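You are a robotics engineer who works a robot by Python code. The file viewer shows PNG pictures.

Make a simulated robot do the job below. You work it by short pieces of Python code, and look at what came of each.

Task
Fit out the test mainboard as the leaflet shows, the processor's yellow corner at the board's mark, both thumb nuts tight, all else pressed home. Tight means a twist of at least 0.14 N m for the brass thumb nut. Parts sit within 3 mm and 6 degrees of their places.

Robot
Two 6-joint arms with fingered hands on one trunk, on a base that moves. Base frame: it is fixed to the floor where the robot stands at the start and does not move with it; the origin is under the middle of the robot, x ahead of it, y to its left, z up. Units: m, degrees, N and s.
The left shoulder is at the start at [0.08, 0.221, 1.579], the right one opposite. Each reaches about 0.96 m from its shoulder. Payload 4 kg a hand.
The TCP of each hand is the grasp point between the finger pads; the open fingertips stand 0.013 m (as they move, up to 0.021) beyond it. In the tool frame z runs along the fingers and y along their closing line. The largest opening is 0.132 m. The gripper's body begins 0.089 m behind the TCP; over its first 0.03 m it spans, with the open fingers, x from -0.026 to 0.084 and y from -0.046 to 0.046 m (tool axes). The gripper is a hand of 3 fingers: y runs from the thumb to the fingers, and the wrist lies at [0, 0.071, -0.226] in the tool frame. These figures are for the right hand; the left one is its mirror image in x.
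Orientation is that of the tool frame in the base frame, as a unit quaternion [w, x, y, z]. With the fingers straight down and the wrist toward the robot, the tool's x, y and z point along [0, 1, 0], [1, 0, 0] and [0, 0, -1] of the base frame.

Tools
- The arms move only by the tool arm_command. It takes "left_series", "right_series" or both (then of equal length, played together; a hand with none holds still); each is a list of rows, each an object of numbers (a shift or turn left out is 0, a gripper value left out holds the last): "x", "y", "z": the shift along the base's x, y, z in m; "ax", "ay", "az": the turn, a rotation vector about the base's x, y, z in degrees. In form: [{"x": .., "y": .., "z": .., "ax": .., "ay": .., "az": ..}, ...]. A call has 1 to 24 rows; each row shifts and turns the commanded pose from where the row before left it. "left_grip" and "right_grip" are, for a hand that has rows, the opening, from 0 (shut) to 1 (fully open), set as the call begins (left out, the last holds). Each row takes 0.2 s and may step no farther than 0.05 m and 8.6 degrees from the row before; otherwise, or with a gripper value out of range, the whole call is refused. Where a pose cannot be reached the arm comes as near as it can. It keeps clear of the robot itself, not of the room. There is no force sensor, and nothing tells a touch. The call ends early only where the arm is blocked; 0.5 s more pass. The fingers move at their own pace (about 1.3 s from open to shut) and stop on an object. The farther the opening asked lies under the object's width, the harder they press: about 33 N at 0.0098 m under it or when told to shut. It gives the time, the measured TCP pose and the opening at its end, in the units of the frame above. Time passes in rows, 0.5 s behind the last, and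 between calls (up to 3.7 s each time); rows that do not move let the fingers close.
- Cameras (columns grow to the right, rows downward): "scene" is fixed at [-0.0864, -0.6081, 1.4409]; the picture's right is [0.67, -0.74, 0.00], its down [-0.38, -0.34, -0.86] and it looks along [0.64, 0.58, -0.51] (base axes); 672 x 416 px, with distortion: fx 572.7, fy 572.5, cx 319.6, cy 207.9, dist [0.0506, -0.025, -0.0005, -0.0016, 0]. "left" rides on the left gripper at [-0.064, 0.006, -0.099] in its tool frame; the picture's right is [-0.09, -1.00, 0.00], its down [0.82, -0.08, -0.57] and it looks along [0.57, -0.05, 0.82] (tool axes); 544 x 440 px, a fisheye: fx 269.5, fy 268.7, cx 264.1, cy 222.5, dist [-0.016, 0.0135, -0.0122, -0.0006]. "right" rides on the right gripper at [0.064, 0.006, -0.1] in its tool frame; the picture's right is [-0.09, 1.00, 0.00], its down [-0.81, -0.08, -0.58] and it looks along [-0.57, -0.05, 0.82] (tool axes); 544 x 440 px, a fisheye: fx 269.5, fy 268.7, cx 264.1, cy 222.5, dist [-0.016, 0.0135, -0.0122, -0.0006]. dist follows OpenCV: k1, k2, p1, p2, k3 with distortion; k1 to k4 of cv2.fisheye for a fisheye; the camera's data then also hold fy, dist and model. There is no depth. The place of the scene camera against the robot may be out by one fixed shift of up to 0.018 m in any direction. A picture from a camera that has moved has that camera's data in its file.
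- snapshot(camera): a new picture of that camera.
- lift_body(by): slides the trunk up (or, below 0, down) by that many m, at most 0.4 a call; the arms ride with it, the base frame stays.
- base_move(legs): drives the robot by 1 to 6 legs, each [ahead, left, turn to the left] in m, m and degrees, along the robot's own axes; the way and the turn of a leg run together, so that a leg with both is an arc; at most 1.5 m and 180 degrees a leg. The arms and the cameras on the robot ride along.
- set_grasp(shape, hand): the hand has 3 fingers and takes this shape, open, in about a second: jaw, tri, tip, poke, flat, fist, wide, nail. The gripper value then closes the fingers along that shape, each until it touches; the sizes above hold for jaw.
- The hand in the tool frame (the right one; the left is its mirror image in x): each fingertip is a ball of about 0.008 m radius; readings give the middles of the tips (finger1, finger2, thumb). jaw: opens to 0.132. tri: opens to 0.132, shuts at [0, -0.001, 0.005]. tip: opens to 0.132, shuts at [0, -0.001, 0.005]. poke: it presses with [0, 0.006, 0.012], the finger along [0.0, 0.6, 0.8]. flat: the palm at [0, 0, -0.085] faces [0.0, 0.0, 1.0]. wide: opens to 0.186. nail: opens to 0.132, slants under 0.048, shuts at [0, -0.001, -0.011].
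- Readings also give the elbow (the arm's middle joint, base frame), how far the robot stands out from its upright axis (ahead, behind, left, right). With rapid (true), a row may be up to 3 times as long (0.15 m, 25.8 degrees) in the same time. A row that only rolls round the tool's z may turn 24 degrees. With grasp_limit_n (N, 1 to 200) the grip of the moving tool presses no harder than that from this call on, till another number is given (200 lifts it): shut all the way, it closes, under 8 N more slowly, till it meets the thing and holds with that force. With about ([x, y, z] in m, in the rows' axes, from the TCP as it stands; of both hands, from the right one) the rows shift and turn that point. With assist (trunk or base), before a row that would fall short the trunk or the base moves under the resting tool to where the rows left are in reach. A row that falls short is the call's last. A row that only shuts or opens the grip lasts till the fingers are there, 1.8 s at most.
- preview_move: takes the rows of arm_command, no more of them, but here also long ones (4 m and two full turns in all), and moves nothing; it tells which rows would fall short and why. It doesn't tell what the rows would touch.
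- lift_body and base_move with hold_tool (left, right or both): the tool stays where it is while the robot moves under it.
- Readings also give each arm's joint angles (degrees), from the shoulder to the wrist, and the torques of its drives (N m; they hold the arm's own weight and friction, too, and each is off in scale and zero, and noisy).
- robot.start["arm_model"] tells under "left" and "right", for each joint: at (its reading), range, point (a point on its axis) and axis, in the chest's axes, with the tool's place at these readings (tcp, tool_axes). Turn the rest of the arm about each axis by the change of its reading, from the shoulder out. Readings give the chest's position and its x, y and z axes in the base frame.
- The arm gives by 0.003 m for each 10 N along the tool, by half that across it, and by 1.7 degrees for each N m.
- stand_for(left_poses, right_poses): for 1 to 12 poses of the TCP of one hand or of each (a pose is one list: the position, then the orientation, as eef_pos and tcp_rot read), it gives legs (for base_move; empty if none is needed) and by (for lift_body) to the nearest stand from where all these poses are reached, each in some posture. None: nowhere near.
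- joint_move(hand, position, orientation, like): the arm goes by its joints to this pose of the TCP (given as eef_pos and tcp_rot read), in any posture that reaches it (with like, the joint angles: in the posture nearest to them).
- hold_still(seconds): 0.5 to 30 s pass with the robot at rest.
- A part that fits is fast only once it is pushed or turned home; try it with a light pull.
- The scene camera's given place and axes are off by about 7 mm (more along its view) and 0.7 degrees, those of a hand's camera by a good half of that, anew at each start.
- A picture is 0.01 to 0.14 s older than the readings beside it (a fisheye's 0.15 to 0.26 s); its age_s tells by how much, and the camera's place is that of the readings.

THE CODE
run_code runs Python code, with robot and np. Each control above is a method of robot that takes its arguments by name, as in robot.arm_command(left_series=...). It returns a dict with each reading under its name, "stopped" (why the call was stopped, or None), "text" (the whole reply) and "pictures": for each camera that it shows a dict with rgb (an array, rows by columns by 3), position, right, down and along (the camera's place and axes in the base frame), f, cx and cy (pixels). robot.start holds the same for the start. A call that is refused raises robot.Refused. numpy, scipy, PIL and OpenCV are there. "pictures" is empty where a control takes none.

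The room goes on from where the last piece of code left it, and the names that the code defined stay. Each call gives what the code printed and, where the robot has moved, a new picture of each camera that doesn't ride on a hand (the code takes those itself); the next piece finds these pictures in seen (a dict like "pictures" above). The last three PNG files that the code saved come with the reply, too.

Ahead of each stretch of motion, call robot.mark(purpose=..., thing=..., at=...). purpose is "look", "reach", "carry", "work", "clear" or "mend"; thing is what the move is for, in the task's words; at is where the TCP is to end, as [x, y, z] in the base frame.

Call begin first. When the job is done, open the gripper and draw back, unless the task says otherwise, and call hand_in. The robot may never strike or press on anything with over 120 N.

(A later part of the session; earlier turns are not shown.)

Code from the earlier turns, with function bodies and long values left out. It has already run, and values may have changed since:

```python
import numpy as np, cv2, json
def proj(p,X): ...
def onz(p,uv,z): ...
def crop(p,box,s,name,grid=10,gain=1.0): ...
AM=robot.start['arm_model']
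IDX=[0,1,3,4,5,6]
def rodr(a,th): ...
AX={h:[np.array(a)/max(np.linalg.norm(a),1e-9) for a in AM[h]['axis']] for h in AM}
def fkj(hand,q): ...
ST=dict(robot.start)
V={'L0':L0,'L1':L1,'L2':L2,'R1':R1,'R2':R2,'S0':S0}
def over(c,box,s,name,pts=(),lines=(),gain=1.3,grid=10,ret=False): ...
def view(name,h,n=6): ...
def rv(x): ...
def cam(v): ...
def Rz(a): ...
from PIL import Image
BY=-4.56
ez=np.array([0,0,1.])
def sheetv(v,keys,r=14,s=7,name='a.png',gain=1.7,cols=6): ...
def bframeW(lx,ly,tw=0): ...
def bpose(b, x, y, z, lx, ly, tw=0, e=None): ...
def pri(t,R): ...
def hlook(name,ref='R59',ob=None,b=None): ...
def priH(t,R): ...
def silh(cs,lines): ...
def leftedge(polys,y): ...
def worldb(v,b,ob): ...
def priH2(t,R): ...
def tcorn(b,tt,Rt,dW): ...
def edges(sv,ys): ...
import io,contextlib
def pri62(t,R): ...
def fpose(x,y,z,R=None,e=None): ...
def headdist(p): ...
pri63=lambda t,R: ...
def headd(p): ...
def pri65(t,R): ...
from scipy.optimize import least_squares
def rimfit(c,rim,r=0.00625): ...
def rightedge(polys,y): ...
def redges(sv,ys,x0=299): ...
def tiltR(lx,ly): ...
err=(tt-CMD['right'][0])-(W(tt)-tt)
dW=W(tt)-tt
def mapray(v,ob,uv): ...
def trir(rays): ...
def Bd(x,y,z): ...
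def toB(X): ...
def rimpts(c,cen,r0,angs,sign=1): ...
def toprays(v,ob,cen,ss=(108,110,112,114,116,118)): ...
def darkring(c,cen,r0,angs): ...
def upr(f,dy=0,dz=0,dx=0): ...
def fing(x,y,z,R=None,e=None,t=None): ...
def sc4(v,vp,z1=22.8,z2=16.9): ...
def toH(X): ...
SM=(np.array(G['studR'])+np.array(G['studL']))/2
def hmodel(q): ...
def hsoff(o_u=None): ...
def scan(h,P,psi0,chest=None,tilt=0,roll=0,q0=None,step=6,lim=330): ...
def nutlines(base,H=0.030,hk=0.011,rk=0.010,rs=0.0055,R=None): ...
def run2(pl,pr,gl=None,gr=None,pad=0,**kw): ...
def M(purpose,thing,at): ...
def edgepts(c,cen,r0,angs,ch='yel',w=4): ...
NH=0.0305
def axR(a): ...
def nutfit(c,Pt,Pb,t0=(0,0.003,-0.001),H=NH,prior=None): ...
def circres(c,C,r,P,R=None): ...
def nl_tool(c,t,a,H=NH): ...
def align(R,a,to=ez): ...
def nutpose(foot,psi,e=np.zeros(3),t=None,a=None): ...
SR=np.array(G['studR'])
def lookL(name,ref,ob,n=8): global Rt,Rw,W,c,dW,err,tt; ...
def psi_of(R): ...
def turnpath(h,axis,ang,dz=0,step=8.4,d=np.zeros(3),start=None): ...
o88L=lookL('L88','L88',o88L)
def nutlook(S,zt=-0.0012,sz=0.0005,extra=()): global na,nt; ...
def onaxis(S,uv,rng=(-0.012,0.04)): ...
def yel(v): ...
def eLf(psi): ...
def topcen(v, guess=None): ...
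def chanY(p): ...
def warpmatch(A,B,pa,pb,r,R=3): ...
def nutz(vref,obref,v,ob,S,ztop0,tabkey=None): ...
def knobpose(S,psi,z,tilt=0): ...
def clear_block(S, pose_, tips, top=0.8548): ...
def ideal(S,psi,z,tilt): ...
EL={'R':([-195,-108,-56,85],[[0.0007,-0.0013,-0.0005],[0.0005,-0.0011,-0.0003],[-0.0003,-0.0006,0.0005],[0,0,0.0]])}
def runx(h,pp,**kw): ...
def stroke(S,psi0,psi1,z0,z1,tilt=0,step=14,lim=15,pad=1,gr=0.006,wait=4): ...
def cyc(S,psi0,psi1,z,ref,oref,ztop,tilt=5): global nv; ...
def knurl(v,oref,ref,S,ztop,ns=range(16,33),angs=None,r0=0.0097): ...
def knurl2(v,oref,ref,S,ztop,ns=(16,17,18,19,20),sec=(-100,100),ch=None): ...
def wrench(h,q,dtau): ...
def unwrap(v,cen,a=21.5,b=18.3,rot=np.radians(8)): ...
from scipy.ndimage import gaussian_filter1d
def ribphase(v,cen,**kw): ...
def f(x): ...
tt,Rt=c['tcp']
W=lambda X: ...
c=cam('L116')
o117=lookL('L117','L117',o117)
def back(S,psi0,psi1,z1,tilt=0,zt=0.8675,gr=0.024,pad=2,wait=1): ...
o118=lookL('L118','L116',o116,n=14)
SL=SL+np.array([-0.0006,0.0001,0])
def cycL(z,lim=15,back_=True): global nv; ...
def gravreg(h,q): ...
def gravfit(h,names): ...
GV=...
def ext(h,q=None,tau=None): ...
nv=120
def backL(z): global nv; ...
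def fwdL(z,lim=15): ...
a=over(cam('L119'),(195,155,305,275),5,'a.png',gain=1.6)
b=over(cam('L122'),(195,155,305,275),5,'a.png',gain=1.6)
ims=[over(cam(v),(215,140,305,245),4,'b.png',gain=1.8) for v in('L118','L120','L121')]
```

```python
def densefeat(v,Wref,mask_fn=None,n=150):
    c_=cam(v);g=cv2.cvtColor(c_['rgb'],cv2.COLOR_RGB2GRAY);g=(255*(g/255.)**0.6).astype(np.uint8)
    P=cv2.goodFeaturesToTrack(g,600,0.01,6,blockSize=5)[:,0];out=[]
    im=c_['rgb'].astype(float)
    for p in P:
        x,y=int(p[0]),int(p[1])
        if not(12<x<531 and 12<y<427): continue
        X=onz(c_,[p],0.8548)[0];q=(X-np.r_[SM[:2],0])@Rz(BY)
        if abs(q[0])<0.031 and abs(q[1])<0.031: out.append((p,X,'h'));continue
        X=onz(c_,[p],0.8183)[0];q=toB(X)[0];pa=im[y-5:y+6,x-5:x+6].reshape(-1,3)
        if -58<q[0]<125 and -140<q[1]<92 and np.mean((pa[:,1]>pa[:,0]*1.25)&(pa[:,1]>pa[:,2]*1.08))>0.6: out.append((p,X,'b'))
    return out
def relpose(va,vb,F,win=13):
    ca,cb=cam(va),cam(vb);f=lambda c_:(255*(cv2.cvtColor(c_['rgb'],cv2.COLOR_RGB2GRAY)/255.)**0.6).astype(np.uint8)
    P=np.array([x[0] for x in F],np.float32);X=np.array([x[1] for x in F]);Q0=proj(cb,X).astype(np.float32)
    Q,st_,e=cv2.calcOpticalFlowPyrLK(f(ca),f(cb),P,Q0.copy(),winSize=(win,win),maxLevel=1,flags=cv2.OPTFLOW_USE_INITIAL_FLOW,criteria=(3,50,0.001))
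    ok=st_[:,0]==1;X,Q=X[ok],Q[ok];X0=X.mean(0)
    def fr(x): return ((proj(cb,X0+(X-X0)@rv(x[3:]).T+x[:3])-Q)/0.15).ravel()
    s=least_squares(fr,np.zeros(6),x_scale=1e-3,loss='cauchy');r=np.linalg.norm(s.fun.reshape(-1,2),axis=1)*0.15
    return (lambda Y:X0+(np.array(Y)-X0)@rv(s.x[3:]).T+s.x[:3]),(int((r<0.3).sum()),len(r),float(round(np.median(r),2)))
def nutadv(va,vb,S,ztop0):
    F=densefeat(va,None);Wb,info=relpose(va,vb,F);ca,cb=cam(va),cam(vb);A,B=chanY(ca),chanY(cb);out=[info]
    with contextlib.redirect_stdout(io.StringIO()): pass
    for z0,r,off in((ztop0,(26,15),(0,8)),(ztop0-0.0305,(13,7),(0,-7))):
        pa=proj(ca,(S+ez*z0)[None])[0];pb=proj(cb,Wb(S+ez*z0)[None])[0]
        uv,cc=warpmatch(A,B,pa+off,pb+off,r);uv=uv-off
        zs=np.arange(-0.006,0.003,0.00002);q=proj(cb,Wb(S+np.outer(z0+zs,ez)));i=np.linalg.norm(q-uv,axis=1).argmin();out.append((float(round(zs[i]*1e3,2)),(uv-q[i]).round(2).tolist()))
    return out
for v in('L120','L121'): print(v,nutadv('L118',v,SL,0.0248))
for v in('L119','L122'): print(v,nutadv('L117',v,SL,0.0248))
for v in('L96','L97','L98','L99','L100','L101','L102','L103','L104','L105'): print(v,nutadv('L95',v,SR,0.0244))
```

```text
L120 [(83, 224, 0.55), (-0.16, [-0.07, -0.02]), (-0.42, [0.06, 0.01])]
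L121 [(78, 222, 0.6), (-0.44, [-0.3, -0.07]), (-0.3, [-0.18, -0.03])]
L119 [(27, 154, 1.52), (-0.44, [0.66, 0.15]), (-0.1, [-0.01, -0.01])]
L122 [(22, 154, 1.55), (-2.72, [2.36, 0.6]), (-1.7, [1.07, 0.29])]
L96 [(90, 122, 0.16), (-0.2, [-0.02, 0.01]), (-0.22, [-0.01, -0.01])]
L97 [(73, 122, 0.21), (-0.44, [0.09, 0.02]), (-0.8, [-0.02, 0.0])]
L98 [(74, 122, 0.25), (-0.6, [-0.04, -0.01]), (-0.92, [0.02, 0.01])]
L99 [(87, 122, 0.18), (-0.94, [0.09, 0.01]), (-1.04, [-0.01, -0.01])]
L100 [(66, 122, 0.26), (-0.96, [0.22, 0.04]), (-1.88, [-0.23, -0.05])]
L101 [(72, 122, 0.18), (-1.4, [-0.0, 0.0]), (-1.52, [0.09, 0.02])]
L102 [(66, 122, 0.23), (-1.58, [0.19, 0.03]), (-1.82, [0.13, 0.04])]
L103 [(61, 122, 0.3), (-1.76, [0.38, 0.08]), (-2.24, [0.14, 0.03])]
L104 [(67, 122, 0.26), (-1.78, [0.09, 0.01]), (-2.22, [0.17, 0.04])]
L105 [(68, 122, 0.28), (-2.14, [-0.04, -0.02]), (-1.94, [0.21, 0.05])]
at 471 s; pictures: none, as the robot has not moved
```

```python
NC=np.array([0.0007,0.0028,0]);nv=123
EL['L']=([-185,-108,-40,22],[[0.0003,-0.0004,-0.0008],[0.0003,-0.0008,-0.0008],[-0.0005,-0.0008,-0.0008],[-0.0011,-0.0005,0.0002]])
def backL(z,p0=-165):
    global nv
    back(SL,p0,22,z,tilt=5,gr=0.026,wait=1,zt=0.868)
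    with contextlib.redirect_stdout(io.StringIO()): o=lookL('L%d'%nv,'L118',o118,n=14)
    print('  L%d'%nv,nutz('L118',o118,'L%d'%nv,o,SL,0.0248)[:2],nutadv('L118','L%d'%nv,SL,0.0248)[1:],'err',(err*1e3).round(1),'knob',(Rt.T@(W(SL+ez*0.021)-tt)*1e3).round(1),'tips z',[float(round((tt+Rt@np.array(t)-dW)[2],4)) for t in ST['left_fingertips']]);nv+=1
def fwdL(z,lim=15):
    stroke(SL,22,-165,z,z-0.0003,tilt=5,pad=0,step=15.6,lim=lim)
    ft=ST['left_fingertips'];asym=(ft[0][1]-ft[1][1])*1e3;w=ext('left')[0]
    print('   tips',ft,'asym %.1f'%asym,w);return w[5]<-0.15 or asym>6
backL(0.8606,-180)
if not fwdL(0.8606):
    backL(0.8604)
```

```text
left t474.0 at [0.5091 0.1204 0.8646] err mm [-1.2 -1.4  0.2] deg [-0.17  0.01  0.61] w 0.0258 q [-12.6, -0.4, 0.0, 77.6, 20.4, -105.8, 35.9] tau [1.48, 7.68, 0.43, 6.81, 0.08, -0.3, -0.14] stopped None
  L123 [(-0.9, [0.07, 0.01], 0.995), (-0.78, [0.32, 0.06], 0.994)] [(-1.34, [-1.65, -0.3]), (-0.82, [-0.85, -0.16])] err [-0.9 -1.   1.8] knob [1.2 2.8 5.2] tips z [0.863, 0.8635, 0.8596]
left t478.4 at [0.5147 0.1218 0.8646] err mm [ 0.3 -3.4 -0.5] deg [0.54 0.39 0.27] w 0.012 q [-23.1, -11.9, 0.0, 89.0, -27.2, -52.0, -129.6] tau [3.66, 3.8, 0.11, 6.87, -2.06, -0.63, -0.91] stopped None
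   tips [[-0.012, 0.0129, 0.0046], [0.012, 0.0101, 0.0051], [-0.0012, -0.0138, 0.0033]] asym 2.8 [-0.59  8.03  4.04 -0.06 -0.06 -0.05]
left t481.3 at [0.5091 0.1204 0.8641] err mm [-1.2 -1.4 -0.1] deg [-0.23 -0.08  0.35] w 0.0249 q [-12.7, -0.5, 0.0, 77.7, 20.3, -105.7, 35.7] tau [1.27, 8.3, 0.61, 6.45, 0.11, -0.25, -0.14] stopped None
  L124 [(-1.46, [-0.07, -0.02], 0.997), (-1.18, [0.18, 0.04], 0.993)] [(-1.54, [-1.77, -0.34]), (-0.84, [-0.95, -0.18])] err [-1.4 -0.8  1.9] knob [0.9 3.2 5.2] tips z [0.8632, 0.8624, 0.8595]
at 481 s; pictures: scene
```

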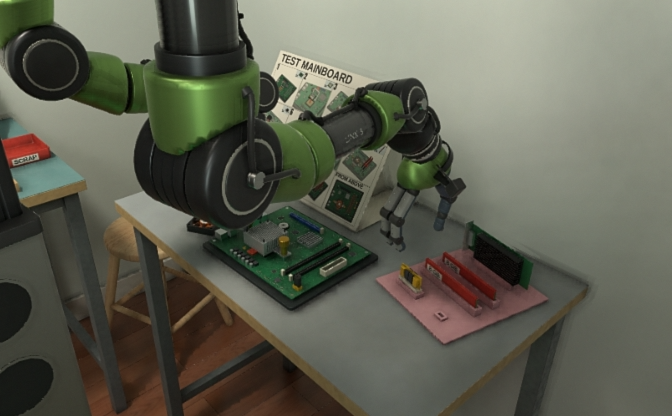

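```python
EL['L']=([-185,-108,-40,22],[[0.0003,0.0012,-0.0005],[0.0003,0.0,-0.0005],[-0.0005,-0.0007,-0.0003],[-0.0011,-0.0007,0.0012]])
for z in(0.8604,0.8602,0.8602):
    if fwdL(z): print('resists');break
    backL(z-0.0002)
```

```text
left t485.1 at [0.517  0.1205 0.8636] err mm [ 2.6 -3.3 -1. ] deg [0.57 0.23 0.43] w 0.0113 q [-23.4, -11.5, 0.0, 88.6, -27.7, -52.3, -128.9] tau [3.71, 3.0, 0.34, 6.84, -1.83, -0.83, -1.02] stopped None
   tips [[-0.0123, 0.0149, 0.0052], [0.0131, 0.0092, 0.0038], [0.0001, -0.0115, 0.0031]] asym 5.7 [-2.39  8.24  5.32 -0.18 -0.03 -0.16]
resists
at 485 s; pictures: scene
```

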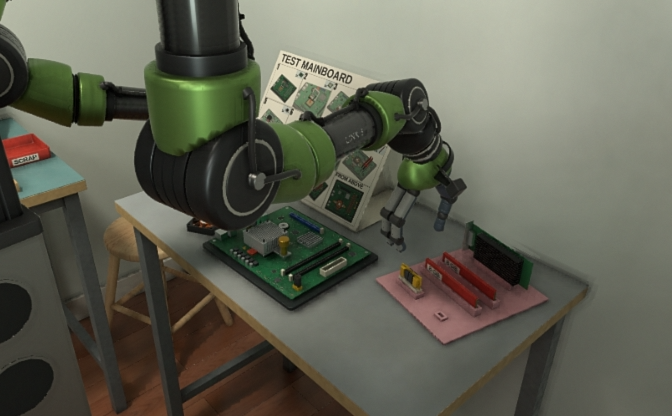

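```python
backL(0.8602)
stroke(SL,22,-95,0.8603,0.8603,tilt=5,pad=0,step=14.7,lim=15)
ft=ST['left_fingertips'];print(ft,'asym %.1f'%((ft[0][1]-ft[1][1])*1e3),ext('left'))
view('L%d'%nv,'left',12);vv='L%d'%nv;nv+=1;c=cam(vv)
s126=sheetv(vv,['r1n','r2n','r1f','r2f','cA','cB','sNR','sFR','sNL','sFL','cC','cD','cE','fan','pp'],name='a.png')
crop(c,(185,140,315,275),7,'b.png',gain=1.6);print(vv)
```

```text
left t488.3 at [0.5089 0.1205 0.8623] err mm [-1.4 -1.5 -0.7] deg [-0.18 -0.41  0.61] w 0.0259 q [-12.7, -0.6, 0.0, 77.8, 20.1, -105.4, 35.7] tau [0.67, 8.09, 0.59, 6.59, 0.17, -0.39, -0.07] stopped None
  L125 [(-1.4, [-0.02, -0.0], 0.994), (-1.46, [0.26, 0.05], 0.987)] [(-0.6, [5.12, 1.44]), (-1.2, [2.86, 0.82])] err [-0.1 -1.   0.8] knob [1.4 2.1 2.8] tips z [0.8613, 0.8606, 0.8583]
left t491.8 at [0.5139 0.1263 0.8633] err mm [ 2.6 -0.2 -1.5] deg [-0.15  0.38  0.39] w 0.011 q [-25.2, -3.9, 0.0, 81.5, -32.2, -91.3, -66.1] tau [0.62, 3.01, 0.46, 4.88, 0.24, -1.6, -1.01] stopped None
[[-0.0122, 0.0149, 0.0053], [0.0106, 0.0074, 0.0033], [-0.0002, -0.0131, 0.0021]] asym 7.5 (array([-8.03,  0.33,  3.1 , -0.16, -0.02, -0.12]), array([-0.59, -4.55, -1.23,  0.78, -1.41, -0.83]))
L126
at 492 s; pictures: scene, a.png, b.png
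```

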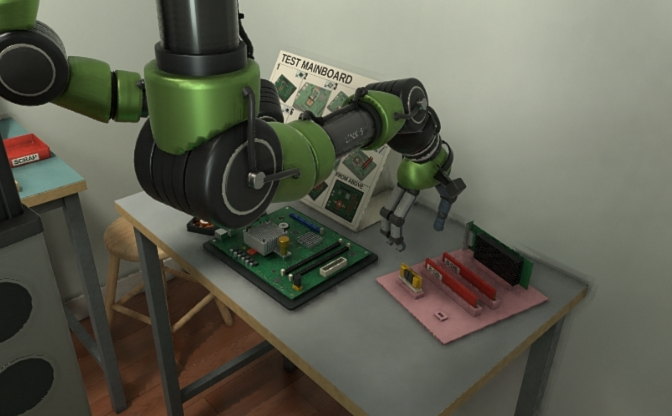

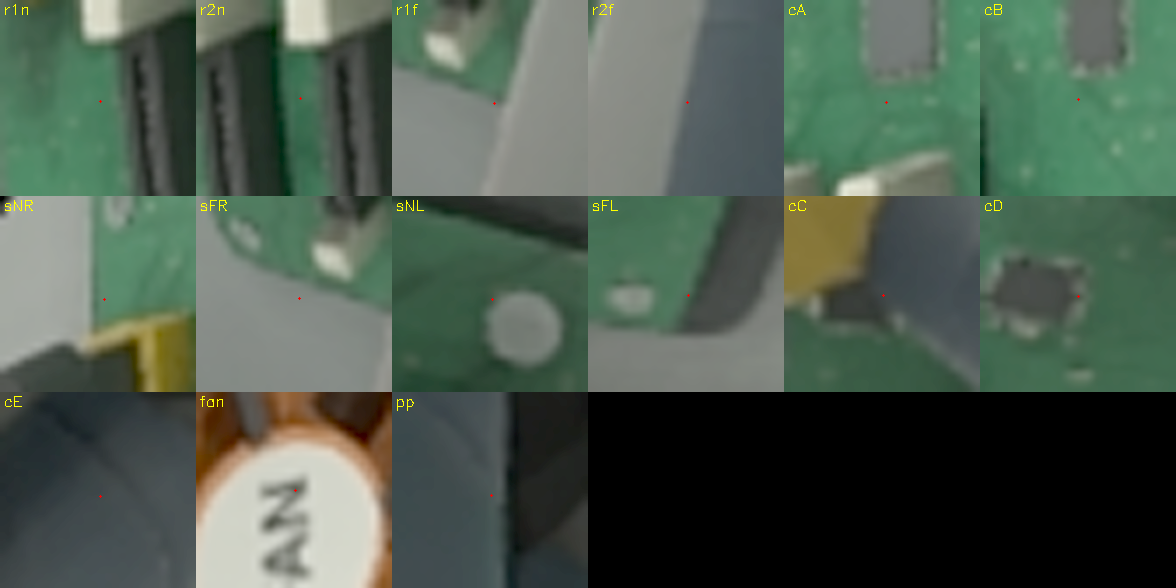

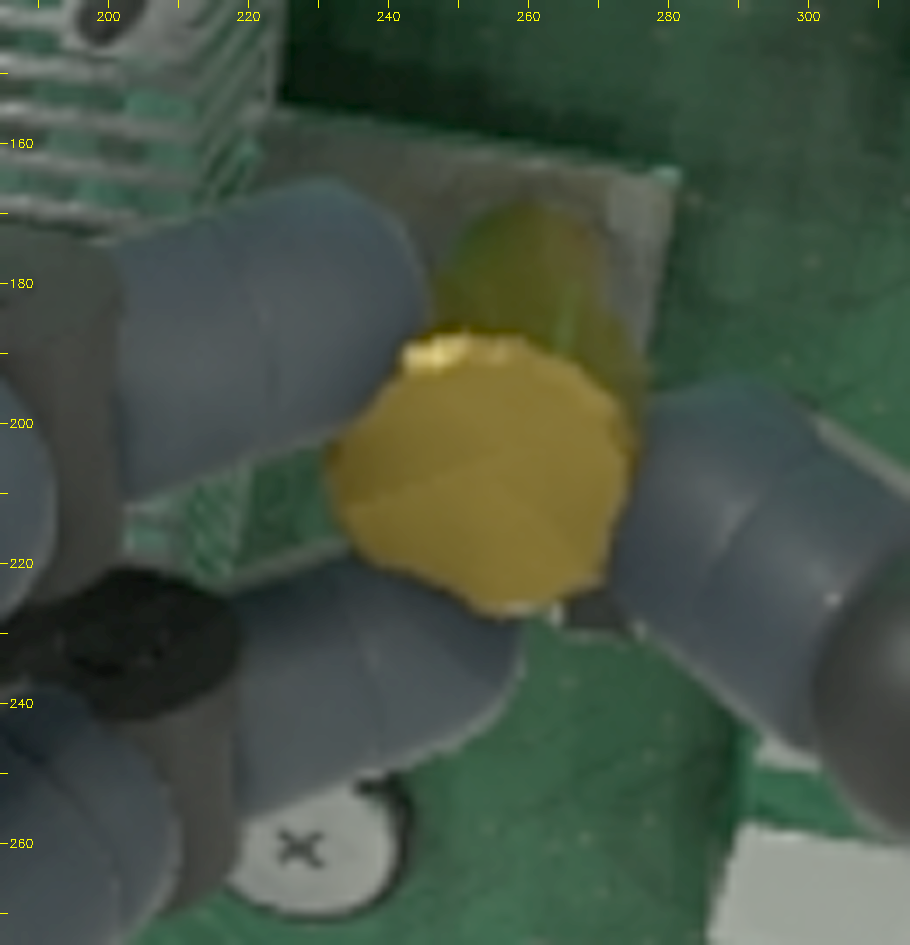

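```python
import inspect
from PIL import Image
c=view('L127','left',14)
Image.fromarray(c['rgb'].astype(np.uint8)).resize((1088,880),Image.LANCZOS).save('l127.png')
print({k:ST[k] for k in ST if k.startswith('left')})
print(ext('left'))
```

```text
{'left_eef_pos': [0.5139, 0.1263, 0.8633], 'left_tcp_rot': [0.045, 0.998, -0.04, -0.005], 'left_width': 0.011, 'left_shape': 'jaw', 'left_fingertips': [[-0.0122, 0.0149, 0.0053], [0.0106, 0.0074, 0.0033], [-0.0002, -0.0131, 0.0021]], 'left_joint angles': [-25.2, -3.9, 0.0, 81.5, -32.2, -91.3, -66.1], 'left_joint torques': [0.62, 3.01, 0.46, 4.88, 0.24, -1.6, -1.01], 'left_elbow': [0.2131, 0.2143, 1.207], "left joints allow a turn about the tool's z of": [90.0, -250.0], 'left hand out of reach, approached as far as the arm can': 'row 3 (row 3: joint 5 at its end (1 is at the shoulder); short by 0.004 m and 0.0 degrees)'}
(array([-8.03,  0.33,  3.1 , -0.16, -0.02, -0.12]), array([-0.59, -4.55, -1.23,  0.78, -1.41, -0.83]))
at 492 s; pictures: l127.png
```

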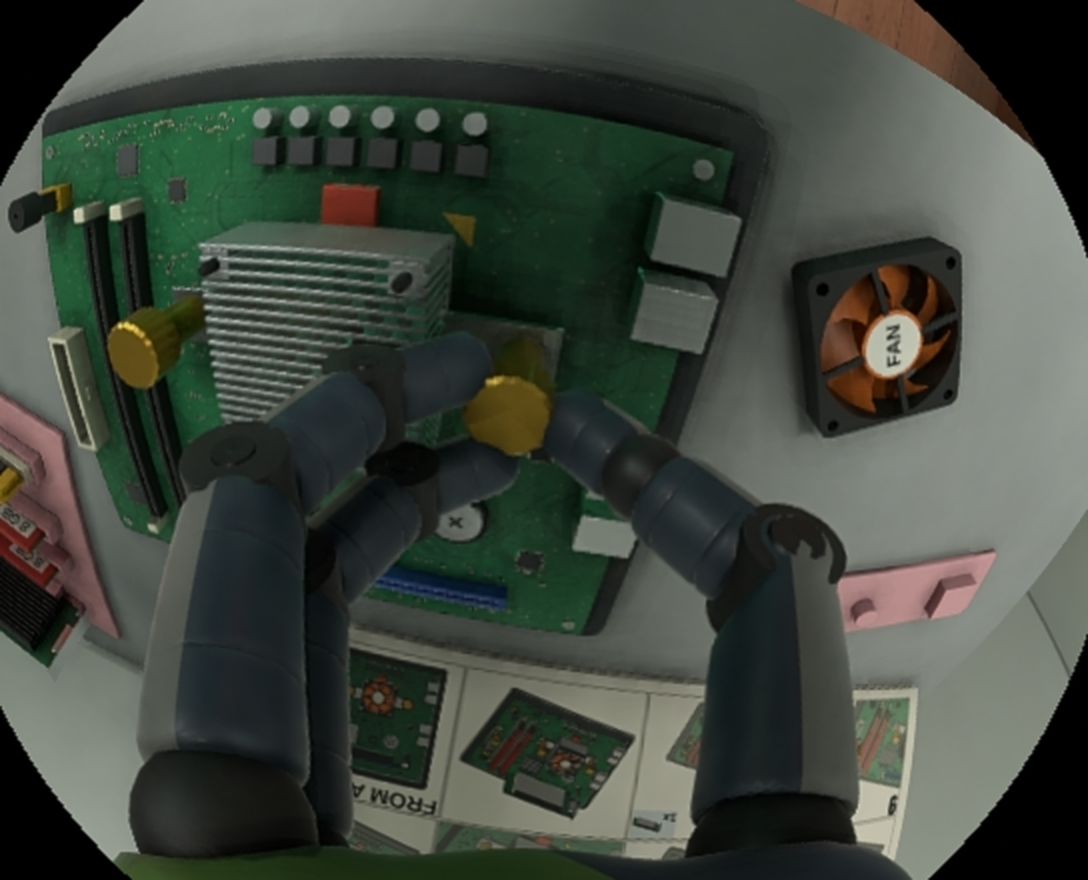

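```python
import linecache
ks=sorted([k for k in linecache.cache if k.startswith('code')],key=lambda s:int(s[4:]))
print(ks[-3:])
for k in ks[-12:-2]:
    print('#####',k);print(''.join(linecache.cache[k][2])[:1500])
crop(c,(200,140,320,250),8,'z.png',gain=1.5)
```

```text
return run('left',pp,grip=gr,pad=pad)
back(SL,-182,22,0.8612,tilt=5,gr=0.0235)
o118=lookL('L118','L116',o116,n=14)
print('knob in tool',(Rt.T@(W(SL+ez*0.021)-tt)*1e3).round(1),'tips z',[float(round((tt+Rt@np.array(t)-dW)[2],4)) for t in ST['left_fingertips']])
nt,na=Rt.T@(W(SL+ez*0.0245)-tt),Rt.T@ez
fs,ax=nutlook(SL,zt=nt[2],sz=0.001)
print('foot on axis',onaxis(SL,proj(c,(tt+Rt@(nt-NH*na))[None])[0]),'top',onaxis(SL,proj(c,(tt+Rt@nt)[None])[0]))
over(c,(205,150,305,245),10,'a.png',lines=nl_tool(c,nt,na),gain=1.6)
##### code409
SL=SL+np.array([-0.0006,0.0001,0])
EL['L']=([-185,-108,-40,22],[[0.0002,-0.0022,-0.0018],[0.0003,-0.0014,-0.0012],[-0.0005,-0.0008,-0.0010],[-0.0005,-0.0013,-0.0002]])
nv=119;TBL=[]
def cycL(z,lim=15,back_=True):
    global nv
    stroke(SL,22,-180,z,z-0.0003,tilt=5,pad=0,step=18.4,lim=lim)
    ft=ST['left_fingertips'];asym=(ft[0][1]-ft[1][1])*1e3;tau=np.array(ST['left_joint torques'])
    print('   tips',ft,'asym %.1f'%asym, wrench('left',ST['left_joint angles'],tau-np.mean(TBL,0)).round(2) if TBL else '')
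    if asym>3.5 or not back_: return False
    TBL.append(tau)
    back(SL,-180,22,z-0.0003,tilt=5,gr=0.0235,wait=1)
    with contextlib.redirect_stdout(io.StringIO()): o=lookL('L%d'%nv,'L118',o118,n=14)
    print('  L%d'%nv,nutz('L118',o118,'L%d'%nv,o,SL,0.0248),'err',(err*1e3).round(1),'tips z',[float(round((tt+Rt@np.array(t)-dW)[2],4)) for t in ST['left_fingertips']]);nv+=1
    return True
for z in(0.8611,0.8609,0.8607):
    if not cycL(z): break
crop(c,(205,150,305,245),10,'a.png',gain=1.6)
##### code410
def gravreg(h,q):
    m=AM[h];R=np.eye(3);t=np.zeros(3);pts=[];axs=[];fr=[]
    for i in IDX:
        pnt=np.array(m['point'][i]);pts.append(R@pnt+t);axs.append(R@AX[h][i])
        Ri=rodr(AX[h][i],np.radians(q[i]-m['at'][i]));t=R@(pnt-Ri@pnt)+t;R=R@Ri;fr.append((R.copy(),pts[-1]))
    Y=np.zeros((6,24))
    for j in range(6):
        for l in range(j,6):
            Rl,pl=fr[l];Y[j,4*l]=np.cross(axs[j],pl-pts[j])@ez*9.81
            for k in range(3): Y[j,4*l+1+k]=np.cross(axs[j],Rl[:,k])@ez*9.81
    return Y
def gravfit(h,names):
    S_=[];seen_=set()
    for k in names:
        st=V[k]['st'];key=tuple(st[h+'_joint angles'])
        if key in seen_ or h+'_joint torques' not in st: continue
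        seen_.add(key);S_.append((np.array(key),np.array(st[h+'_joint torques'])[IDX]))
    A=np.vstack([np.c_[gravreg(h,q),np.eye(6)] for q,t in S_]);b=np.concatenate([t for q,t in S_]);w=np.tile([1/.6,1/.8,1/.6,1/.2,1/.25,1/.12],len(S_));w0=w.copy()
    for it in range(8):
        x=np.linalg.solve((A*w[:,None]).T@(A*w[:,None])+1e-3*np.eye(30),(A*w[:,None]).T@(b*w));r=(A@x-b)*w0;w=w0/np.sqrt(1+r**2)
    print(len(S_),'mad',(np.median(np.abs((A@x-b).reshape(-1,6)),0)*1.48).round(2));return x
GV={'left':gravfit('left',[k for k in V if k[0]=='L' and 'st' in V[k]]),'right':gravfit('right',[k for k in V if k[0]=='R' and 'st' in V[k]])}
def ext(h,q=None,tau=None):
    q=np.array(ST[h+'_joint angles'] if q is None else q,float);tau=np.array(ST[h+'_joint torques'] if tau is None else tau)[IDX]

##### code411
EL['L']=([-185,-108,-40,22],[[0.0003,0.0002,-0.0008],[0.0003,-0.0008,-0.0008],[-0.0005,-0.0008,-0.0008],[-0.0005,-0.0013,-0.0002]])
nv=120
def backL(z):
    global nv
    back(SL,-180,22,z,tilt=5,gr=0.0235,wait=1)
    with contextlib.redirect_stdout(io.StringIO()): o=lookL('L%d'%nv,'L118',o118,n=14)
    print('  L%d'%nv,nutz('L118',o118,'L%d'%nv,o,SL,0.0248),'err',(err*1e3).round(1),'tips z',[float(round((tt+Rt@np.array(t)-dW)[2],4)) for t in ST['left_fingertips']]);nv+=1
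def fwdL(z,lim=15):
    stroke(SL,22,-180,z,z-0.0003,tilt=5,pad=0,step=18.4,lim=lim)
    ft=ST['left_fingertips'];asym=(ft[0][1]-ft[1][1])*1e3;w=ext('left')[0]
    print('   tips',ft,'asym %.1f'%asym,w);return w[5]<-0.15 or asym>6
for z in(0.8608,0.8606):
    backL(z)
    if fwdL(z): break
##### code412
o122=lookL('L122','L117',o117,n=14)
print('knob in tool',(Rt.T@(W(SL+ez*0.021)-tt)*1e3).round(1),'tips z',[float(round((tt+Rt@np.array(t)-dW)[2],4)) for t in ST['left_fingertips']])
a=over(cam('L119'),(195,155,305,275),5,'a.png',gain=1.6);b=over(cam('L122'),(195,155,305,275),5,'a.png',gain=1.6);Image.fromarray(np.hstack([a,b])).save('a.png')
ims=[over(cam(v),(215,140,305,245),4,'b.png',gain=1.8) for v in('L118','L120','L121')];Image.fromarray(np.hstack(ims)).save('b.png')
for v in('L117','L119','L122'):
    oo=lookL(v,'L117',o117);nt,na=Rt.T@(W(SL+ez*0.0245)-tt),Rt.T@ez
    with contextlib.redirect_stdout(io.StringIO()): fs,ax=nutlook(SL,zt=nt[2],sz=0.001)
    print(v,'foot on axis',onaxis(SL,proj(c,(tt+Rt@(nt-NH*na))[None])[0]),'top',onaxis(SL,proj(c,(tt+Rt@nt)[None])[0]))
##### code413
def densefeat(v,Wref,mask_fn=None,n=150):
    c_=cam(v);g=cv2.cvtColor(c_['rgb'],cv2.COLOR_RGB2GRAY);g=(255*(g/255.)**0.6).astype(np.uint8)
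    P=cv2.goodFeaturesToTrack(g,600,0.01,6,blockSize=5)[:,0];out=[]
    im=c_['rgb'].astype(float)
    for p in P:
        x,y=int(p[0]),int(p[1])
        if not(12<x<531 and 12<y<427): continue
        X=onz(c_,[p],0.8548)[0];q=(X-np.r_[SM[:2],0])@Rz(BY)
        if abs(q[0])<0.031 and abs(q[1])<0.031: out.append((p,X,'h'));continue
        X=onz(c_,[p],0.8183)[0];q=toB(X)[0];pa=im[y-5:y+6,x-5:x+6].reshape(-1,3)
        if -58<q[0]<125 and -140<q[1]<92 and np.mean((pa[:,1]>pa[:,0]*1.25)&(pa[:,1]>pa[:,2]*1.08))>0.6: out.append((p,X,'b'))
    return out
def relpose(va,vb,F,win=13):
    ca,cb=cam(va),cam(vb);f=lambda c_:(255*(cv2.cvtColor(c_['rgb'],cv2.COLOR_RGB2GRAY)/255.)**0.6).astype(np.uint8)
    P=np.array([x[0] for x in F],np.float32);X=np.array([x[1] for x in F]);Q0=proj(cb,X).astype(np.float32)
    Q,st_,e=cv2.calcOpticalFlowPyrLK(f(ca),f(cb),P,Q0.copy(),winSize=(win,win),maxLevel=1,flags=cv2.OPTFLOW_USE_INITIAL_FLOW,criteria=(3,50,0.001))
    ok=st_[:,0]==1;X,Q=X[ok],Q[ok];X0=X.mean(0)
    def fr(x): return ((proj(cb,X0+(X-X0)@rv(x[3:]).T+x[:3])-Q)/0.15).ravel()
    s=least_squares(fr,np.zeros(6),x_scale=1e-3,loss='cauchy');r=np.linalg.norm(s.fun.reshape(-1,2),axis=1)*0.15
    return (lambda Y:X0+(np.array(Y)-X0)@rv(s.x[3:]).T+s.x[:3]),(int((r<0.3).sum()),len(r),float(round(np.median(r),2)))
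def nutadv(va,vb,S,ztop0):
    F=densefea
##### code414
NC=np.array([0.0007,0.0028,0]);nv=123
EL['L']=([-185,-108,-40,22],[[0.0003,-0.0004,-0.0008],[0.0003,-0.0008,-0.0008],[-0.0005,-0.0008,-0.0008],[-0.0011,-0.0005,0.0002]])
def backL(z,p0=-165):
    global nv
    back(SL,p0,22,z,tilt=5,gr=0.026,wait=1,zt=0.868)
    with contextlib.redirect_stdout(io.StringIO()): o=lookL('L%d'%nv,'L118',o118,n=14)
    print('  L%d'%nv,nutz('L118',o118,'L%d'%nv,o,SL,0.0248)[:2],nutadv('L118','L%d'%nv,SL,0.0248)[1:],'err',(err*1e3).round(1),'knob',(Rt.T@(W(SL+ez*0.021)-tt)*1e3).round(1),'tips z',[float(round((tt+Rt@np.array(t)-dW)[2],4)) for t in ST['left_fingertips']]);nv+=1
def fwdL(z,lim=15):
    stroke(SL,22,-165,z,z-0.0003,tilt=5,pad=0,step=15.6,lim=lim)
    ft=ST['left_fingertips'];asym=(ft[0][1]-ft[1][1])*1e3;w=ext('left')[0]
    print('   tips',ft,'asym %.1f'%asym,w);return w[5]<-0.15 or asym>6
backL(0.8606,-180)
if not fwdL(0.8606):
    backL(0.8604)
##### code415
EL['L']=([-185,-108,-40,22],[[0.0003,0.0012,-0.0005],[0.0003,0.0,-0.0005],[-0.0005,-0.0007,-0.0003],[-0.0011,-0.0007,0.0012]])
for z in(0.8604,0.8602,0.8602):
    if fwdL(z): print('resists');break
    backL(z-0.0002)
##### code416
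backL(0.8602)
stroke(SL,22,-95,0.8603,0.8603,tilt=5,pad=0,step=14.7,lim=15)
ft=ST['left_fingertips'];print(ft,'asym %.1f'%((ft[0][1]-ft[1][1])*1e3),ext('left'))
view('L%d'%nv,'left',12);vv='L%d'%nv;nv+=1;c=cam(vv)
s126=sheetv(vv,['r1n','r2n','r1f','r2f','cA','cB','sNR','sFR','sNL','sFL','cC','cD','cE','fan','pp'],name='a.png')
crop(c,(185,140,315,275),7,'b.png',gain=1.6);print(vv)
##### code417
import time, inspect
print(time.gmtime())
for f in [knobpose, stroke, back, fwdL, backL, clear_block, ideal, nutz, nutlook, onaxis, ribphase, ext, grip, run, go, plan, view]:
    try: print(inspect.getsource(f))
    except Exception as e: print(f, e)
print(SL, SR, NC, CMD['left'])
at 492 s; pictures: z.png
```

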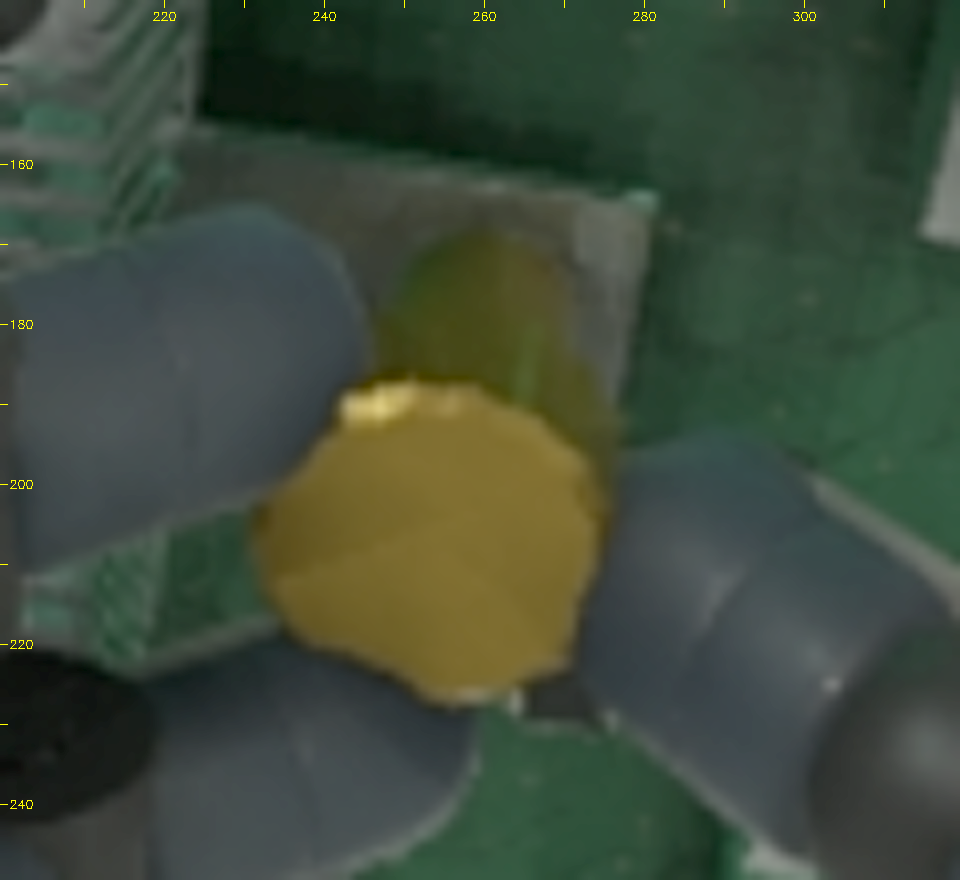

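```python
tipsG=[[-0.012,0.0125,0.005],[0.012,0.0125,0.005],[0,-0.0135,0.004]]
for z in (0.8603,0.859,0.858):
    print(z,[(psi,clear_block(SL,ideal(SL,psi,z,5),tipsG)) for psi in (22,0,-20,-40,-60,-80,-100,-120,-140,-165)])
print(EL['L'], NH)
for v in ('L123','L124','L125'):
    st=V[v]['st'];print(v,st['left_fingertips'],st['left_eef_pos'],V[v]['cmd'][0])
print(o88L, o117, o118)
```

```text
0.8603 [(22, [7.9, 28.8, 5.0]), (0, [3.5, 26.5, 10.9]), (-20, [1.0, 22.8, 16.5]), (-40, [0.1, 17.5, 21.6]), (-60, [0.7, 12.1, 25.7]), (-80, [2.8, 7.6, 28.3]), (-100, [6.0, 4.2, 29.0]), (-120, [10.4, 2.0, 27.7]), (-140, [15.9, 1.0, 24.6]), (-165, [23.1, 1.7, 18.9])]
0.859 [(22, [7.5, 28.7, 4.4]), (0, [2.9, 26.3, 10.7]), (-20, [0.3, 22.5, 16.3]), (-40, [-0.7, 17.0, 21.5]), (-60, [-0.1, 11.4, 25.6]), (-80, [2.0, 6.8, 28.1]), (-100, [5.2, 3.4, 28.8]), (-120, [9.6, 1.2, 27.6]), (-140, [15.3, 0.2, 24.5]), (-165, [22.8, 1.1, 18.7])]
0.858 [(22, [7.3, 28.6, 4.0]), (0, [2.6, 26.2, 10.6]), (-20, [-0.2, 22.3, 16.2]), (-40, [-1.2, 16.6, 21.4]), (-60, [-0.6, 10.9, 25.5]), (-80, [1.4, 6.2, 28.1]), (-100, [4.6, 2.8, 28.8]), (-120, [9.1, 0.6, 27.5]), (-140, [14.8, -0.2, 24.4]), (-165, [22.5, 0.7, 18.6])]
([-185, -108, -40, 22], [[0.0003, 0.0012, -0.0005], [0.0003, 0.0, -0.0005], [-0.0005, -0.0007, -0.0003], [-0.0011, -0.0007, 0.0012]]) 0.0305
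L123 [[-0.0122, 0.0211, 0.0051], [0.0113, 0.0212, 0.0045], [-0.0004, -0.0228, 0.0047]] [0.5091, 0.1204, 0.8646] [0.51026728 0.12184837 0.8644396 ]
L124 [[-0.0118, 0.0206, 0.0048], [0.0118, 0.0216, 0.0056], [0.0001, -0.0222, 0.0047]] [0.5091, 0.1204, 0.8641] [0.51026728 0.12184837 0.8642396 ]
L125 [[-0.012, 0.0209, 0.0046], [0.0114, 0.0208, 0.0052], [-0.0002, -0.0211, 0.0036]] [0.5089, 0.1205, 0.8623] [0.51026728 0.12204837 0.8630396 ]
{'r1n': array([148.43432957, 137.30318527]), 'r2n': array([182.43357611, 129.73402717]), 'r1f': array([213.14043408, 300.9842688 ]), 'r2f': array([237.13983213, 300.98006986]), 'cA': array([175.11497668,  97.67033722]), 'cB': array([221.71897613, 109.85908834]), 'sNR': array([100.95390546, 104.89126631]), 'sFR': array([187.71923455, 301.03110184]), 'sNL': array([482.84493919,  73.58585949]), 'sFL': array([429.6788229, 282.8641204]), 'cD': array([419.27329565, 258.1511905 ]), 'pp': array([301.57517106, 298.26292796])} {'r1n': array([202.88673648, 329.29880981]), 'r2n': array([202.44831184, 316.98843103]), 'cA': array([188.52808019, 306.53239226]), 'sNR': array([183.04500036, 331.40876909]), 'sNL': array([171.45513559,  97.42791499]), 'sFL': array([467.00565542, 163.45368457]), 'cC': array([332.85737452, 167.13819932]), 'cD': array([411.56219483, 180.28346644])} {'sFL': array([ 76.612998  , 127.16523724]), 'cC': array([197.68375176, 152.62882041]), 'cE': array([187.98100174,  35.91628288]), 'fan': array([214.19578534, 289.53011447])}
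at 492 s; pictures: none, as the robot has not moved
```

```python
nv=128
M('work','left brass thumb nut',SL+ez*0.021)
backL(0.8592,-95)
crop(c,(195,140,315,260),7,'a.png',gain=1.6)
print(ST['left_fingertips'],ext('left')[0])
```

```text
left t494.1 at [0.51   0.1212 0.8608] err mm [-0.3 -0.8 -1.2] deg [-0.11 -0.31  0.61] w 0.0261 q [-12.7, -0.5, 0.0, 77.3, 20.1, -105.2, 35.6] tau [0.94, 8.87, 1.04, 5.82, 0.08, -0.27, -0.22] stopped None
  L128 [(-2.08, [-0.01, -0.01], 0.999), (-1.82, [-0.21, -0.04], 0.993)] [(-1.9, [-1.38, -0.25]), (-1.24, [-1.07, -0.2])] err [-1.  -0.8  2.5] knob [0.8 2.9 3.6] tips z [0.8621, 0.8612, 0.8591]
[[-0.0122, 0.0211, 0.0044], [0.0118, 0.0206, 0.0052], [-0.0002, -0.0228, 0.0033]] [ 0.36 -0.22 -0.19  0.09  0.04 -0.07]
at 494 s; pictures: scene, a.png
```

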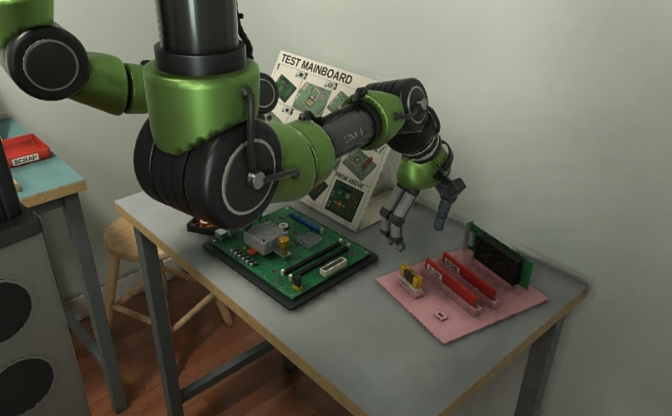

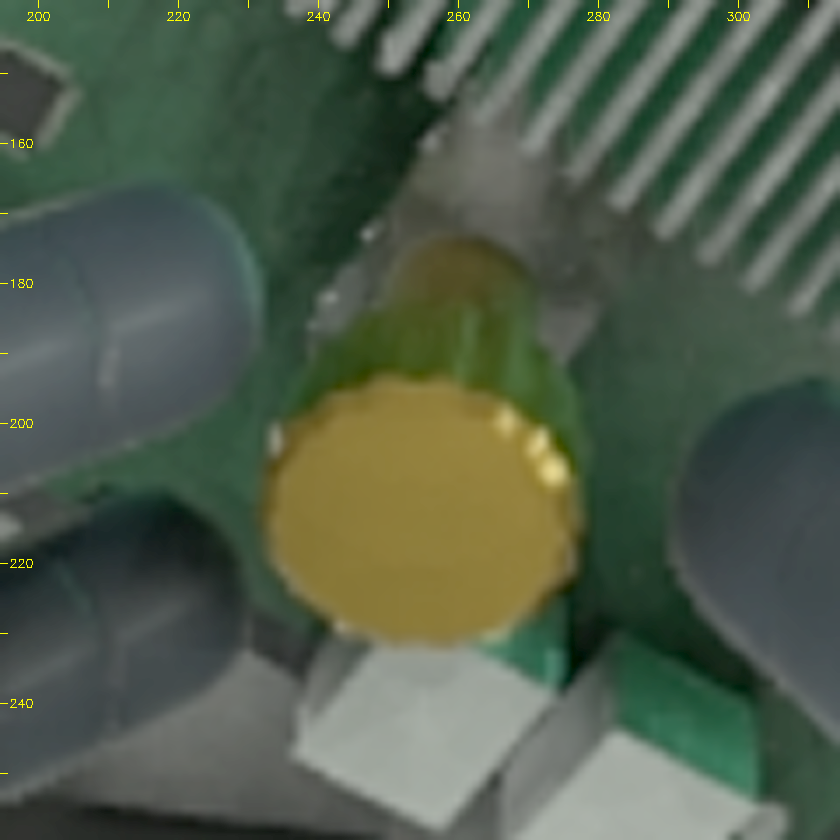

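```python
def rep():
    ft=ST['left_fingertips'];print('   tips',ft,'asym %.1f'%((ft[0][1]-ft[1][1])*1e3),ext('left')[0])
stroke(SL,22,-100,0.858,0.8578,tilt=5,pad=2,step=15.3,lim=20,gr=0.004);rep()
c=view('L%d'%nv,'left',12);nv+=1
crop(c,(195,140,315,260),7,'a.png',gain=1.6)
```

```text
left t497.1 at [0.5163 0.1266 0.8623] err mm [ 4.8  0.1 -0. ] deg [-0.04  0.27  0.34] w 0.0106 q [-25.5, -4.3, 0.0, 81.5, -33.5, -88.5, -69.8] tau [-0.73, 2.41, 0.15, 4.65, 1.04, -1.67, -1.15] stopped None
   tips [[-0.0117, 0.0162, 0.0057], [0.0134, 0.001, 0.0003], [-0.0003, -0.0098, 0.0019]] asym 15.2 [-10.46  -2.91   3.36  -0.09  -0.05  -0.12]
at 497 s; pictures: scene, a.png
```

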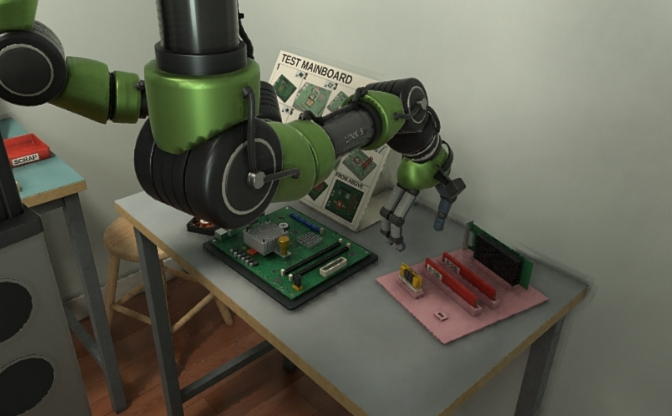

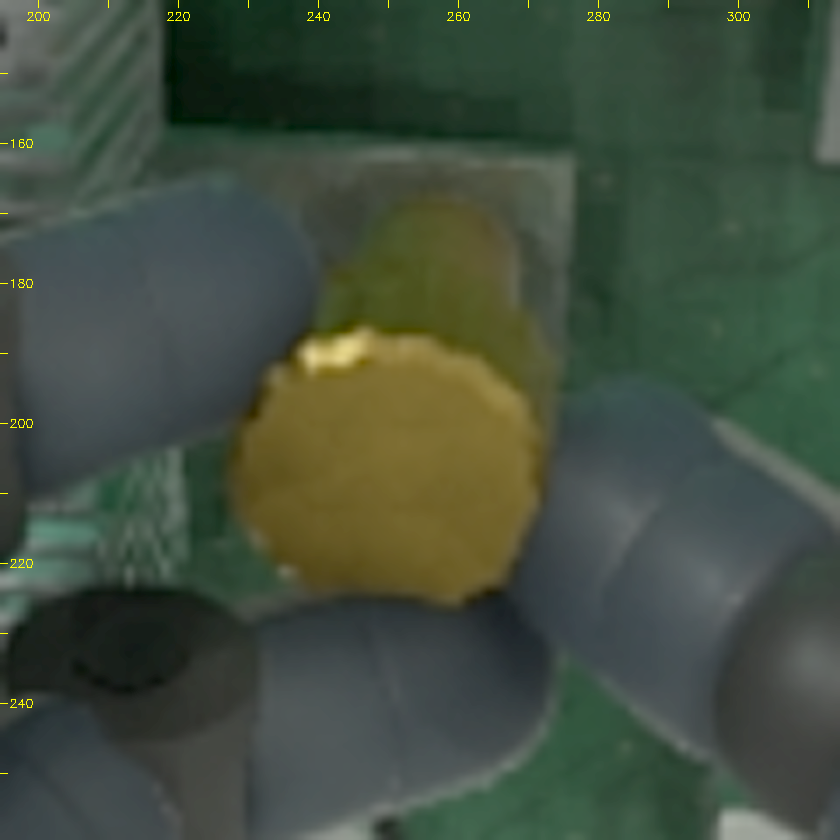

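```python
print({(V[k]['st'].get('left_shape'),V[k]['st'].get('right_shape')) for k in V if 'st' in V[k]})
stroke(SL,-100,-130,0.8578,0.8578,tilt=5,pad=3,step=10,lim=20,gr=0.004,wait=0);rep()
c=view('L%d'%nv,'left',14);nv+=1
print(nv)
ims=[over(cam(v),(215,165,285,240),8,'b.png',gain=1.5) for v in('L%d'%(nv-2),'L%d'%(nv-1))];Image.fromarray(np.hstack(ims)).save('b.png')
for v in ('L%d'%(nv-2),'L%d'%(nv-1)): print(ribphase(v,(249.5,206.5)))
```

```text
{('nail', 'jaw'), ('jaw', 'jaw')}
left t498.3 at [0.5183 0.1245 0.862 ] err mm [ 5.3 -1.2 -0.3] deg [0.2  0.21 0.54] w 0.0102 q [-25.8, -7.9, 0.0, 85.1, -36.0, -71.9, -93.8] tau [0.06, 0.45, 0.36, 4.28, 0.05, -1.77, -1.03] stopped None
   tips [[-0.012, 0.0181, 0.0056], [0.0134, 0.001, 0.0003], [-0.0003, -0.0098, 0.0019]] asym 17.1 [-10.29   0.64   3.25   0.1   -0.12  -0.14]
131
(array([250.9, 205.3]), 1.4, 146)
(array([250.1, 206.3]), 1.2, 11)
at 498 s; pictures: scene, b.png
```

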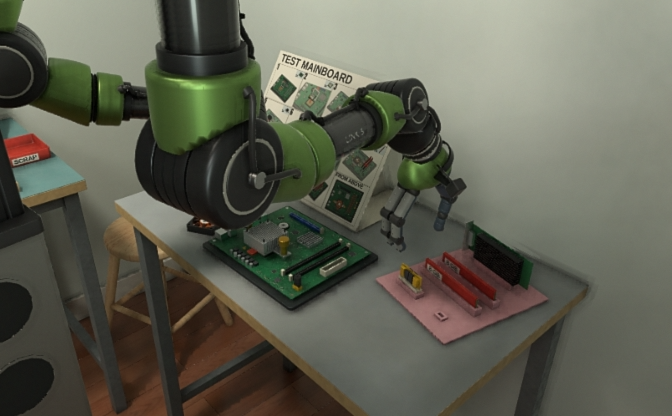

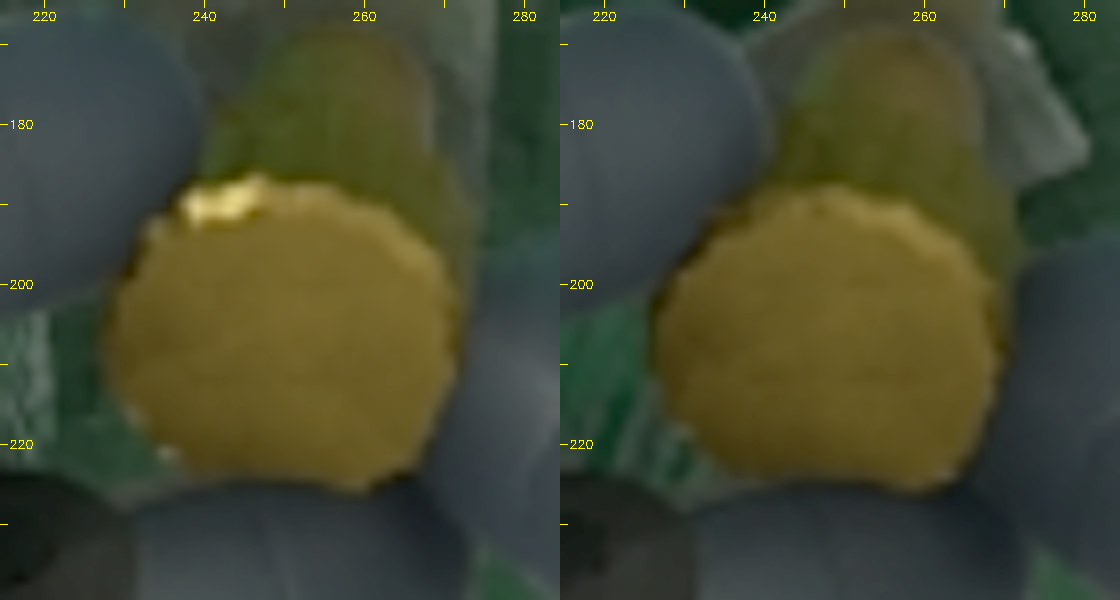

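```python
def rimimg(v,cen,lo=150,hi=390):
    u=unwrap(v,np.array(cen),a=22,b=19.3);u=np.roll(u,-lo*2,axis=1)[:,:(hi-lo)*2]
    d=u-gaussian_filter1d(u,16,axis=1,mode='nearest');d=gaussian_filter1d(d,3,axis=1)
    im=np.vstack([(u*1.6).clip(0,255),(128+d*14).clip(0,255)]).astype(np.uint8);im=cv2.cvtColor(cv2.resize(im,None,fx=2.5,fy=2,interpolation=cv2.INTER_CUBIC),cv2.COLOR_GRAY2RGB)
    for a in range(lo+10,hi,20): cv2.line(im,(int((a-lo)*5),108),(int((a-lo)*5),120),(255,0,0),1)
    cv2.putText(im,v,(3,14),0,.5,(255,255,0),1);return im
Image.fromarray(np.vstack([rimimg('L127',(253.3,207)),rimimg('L128',(254.7,212.5)),rimimg('L129',(249.5,207)),rimimg('L130',(248.3,207.3))])).save('a.png')
```

```text
at 498 s; pictures: a.png
```

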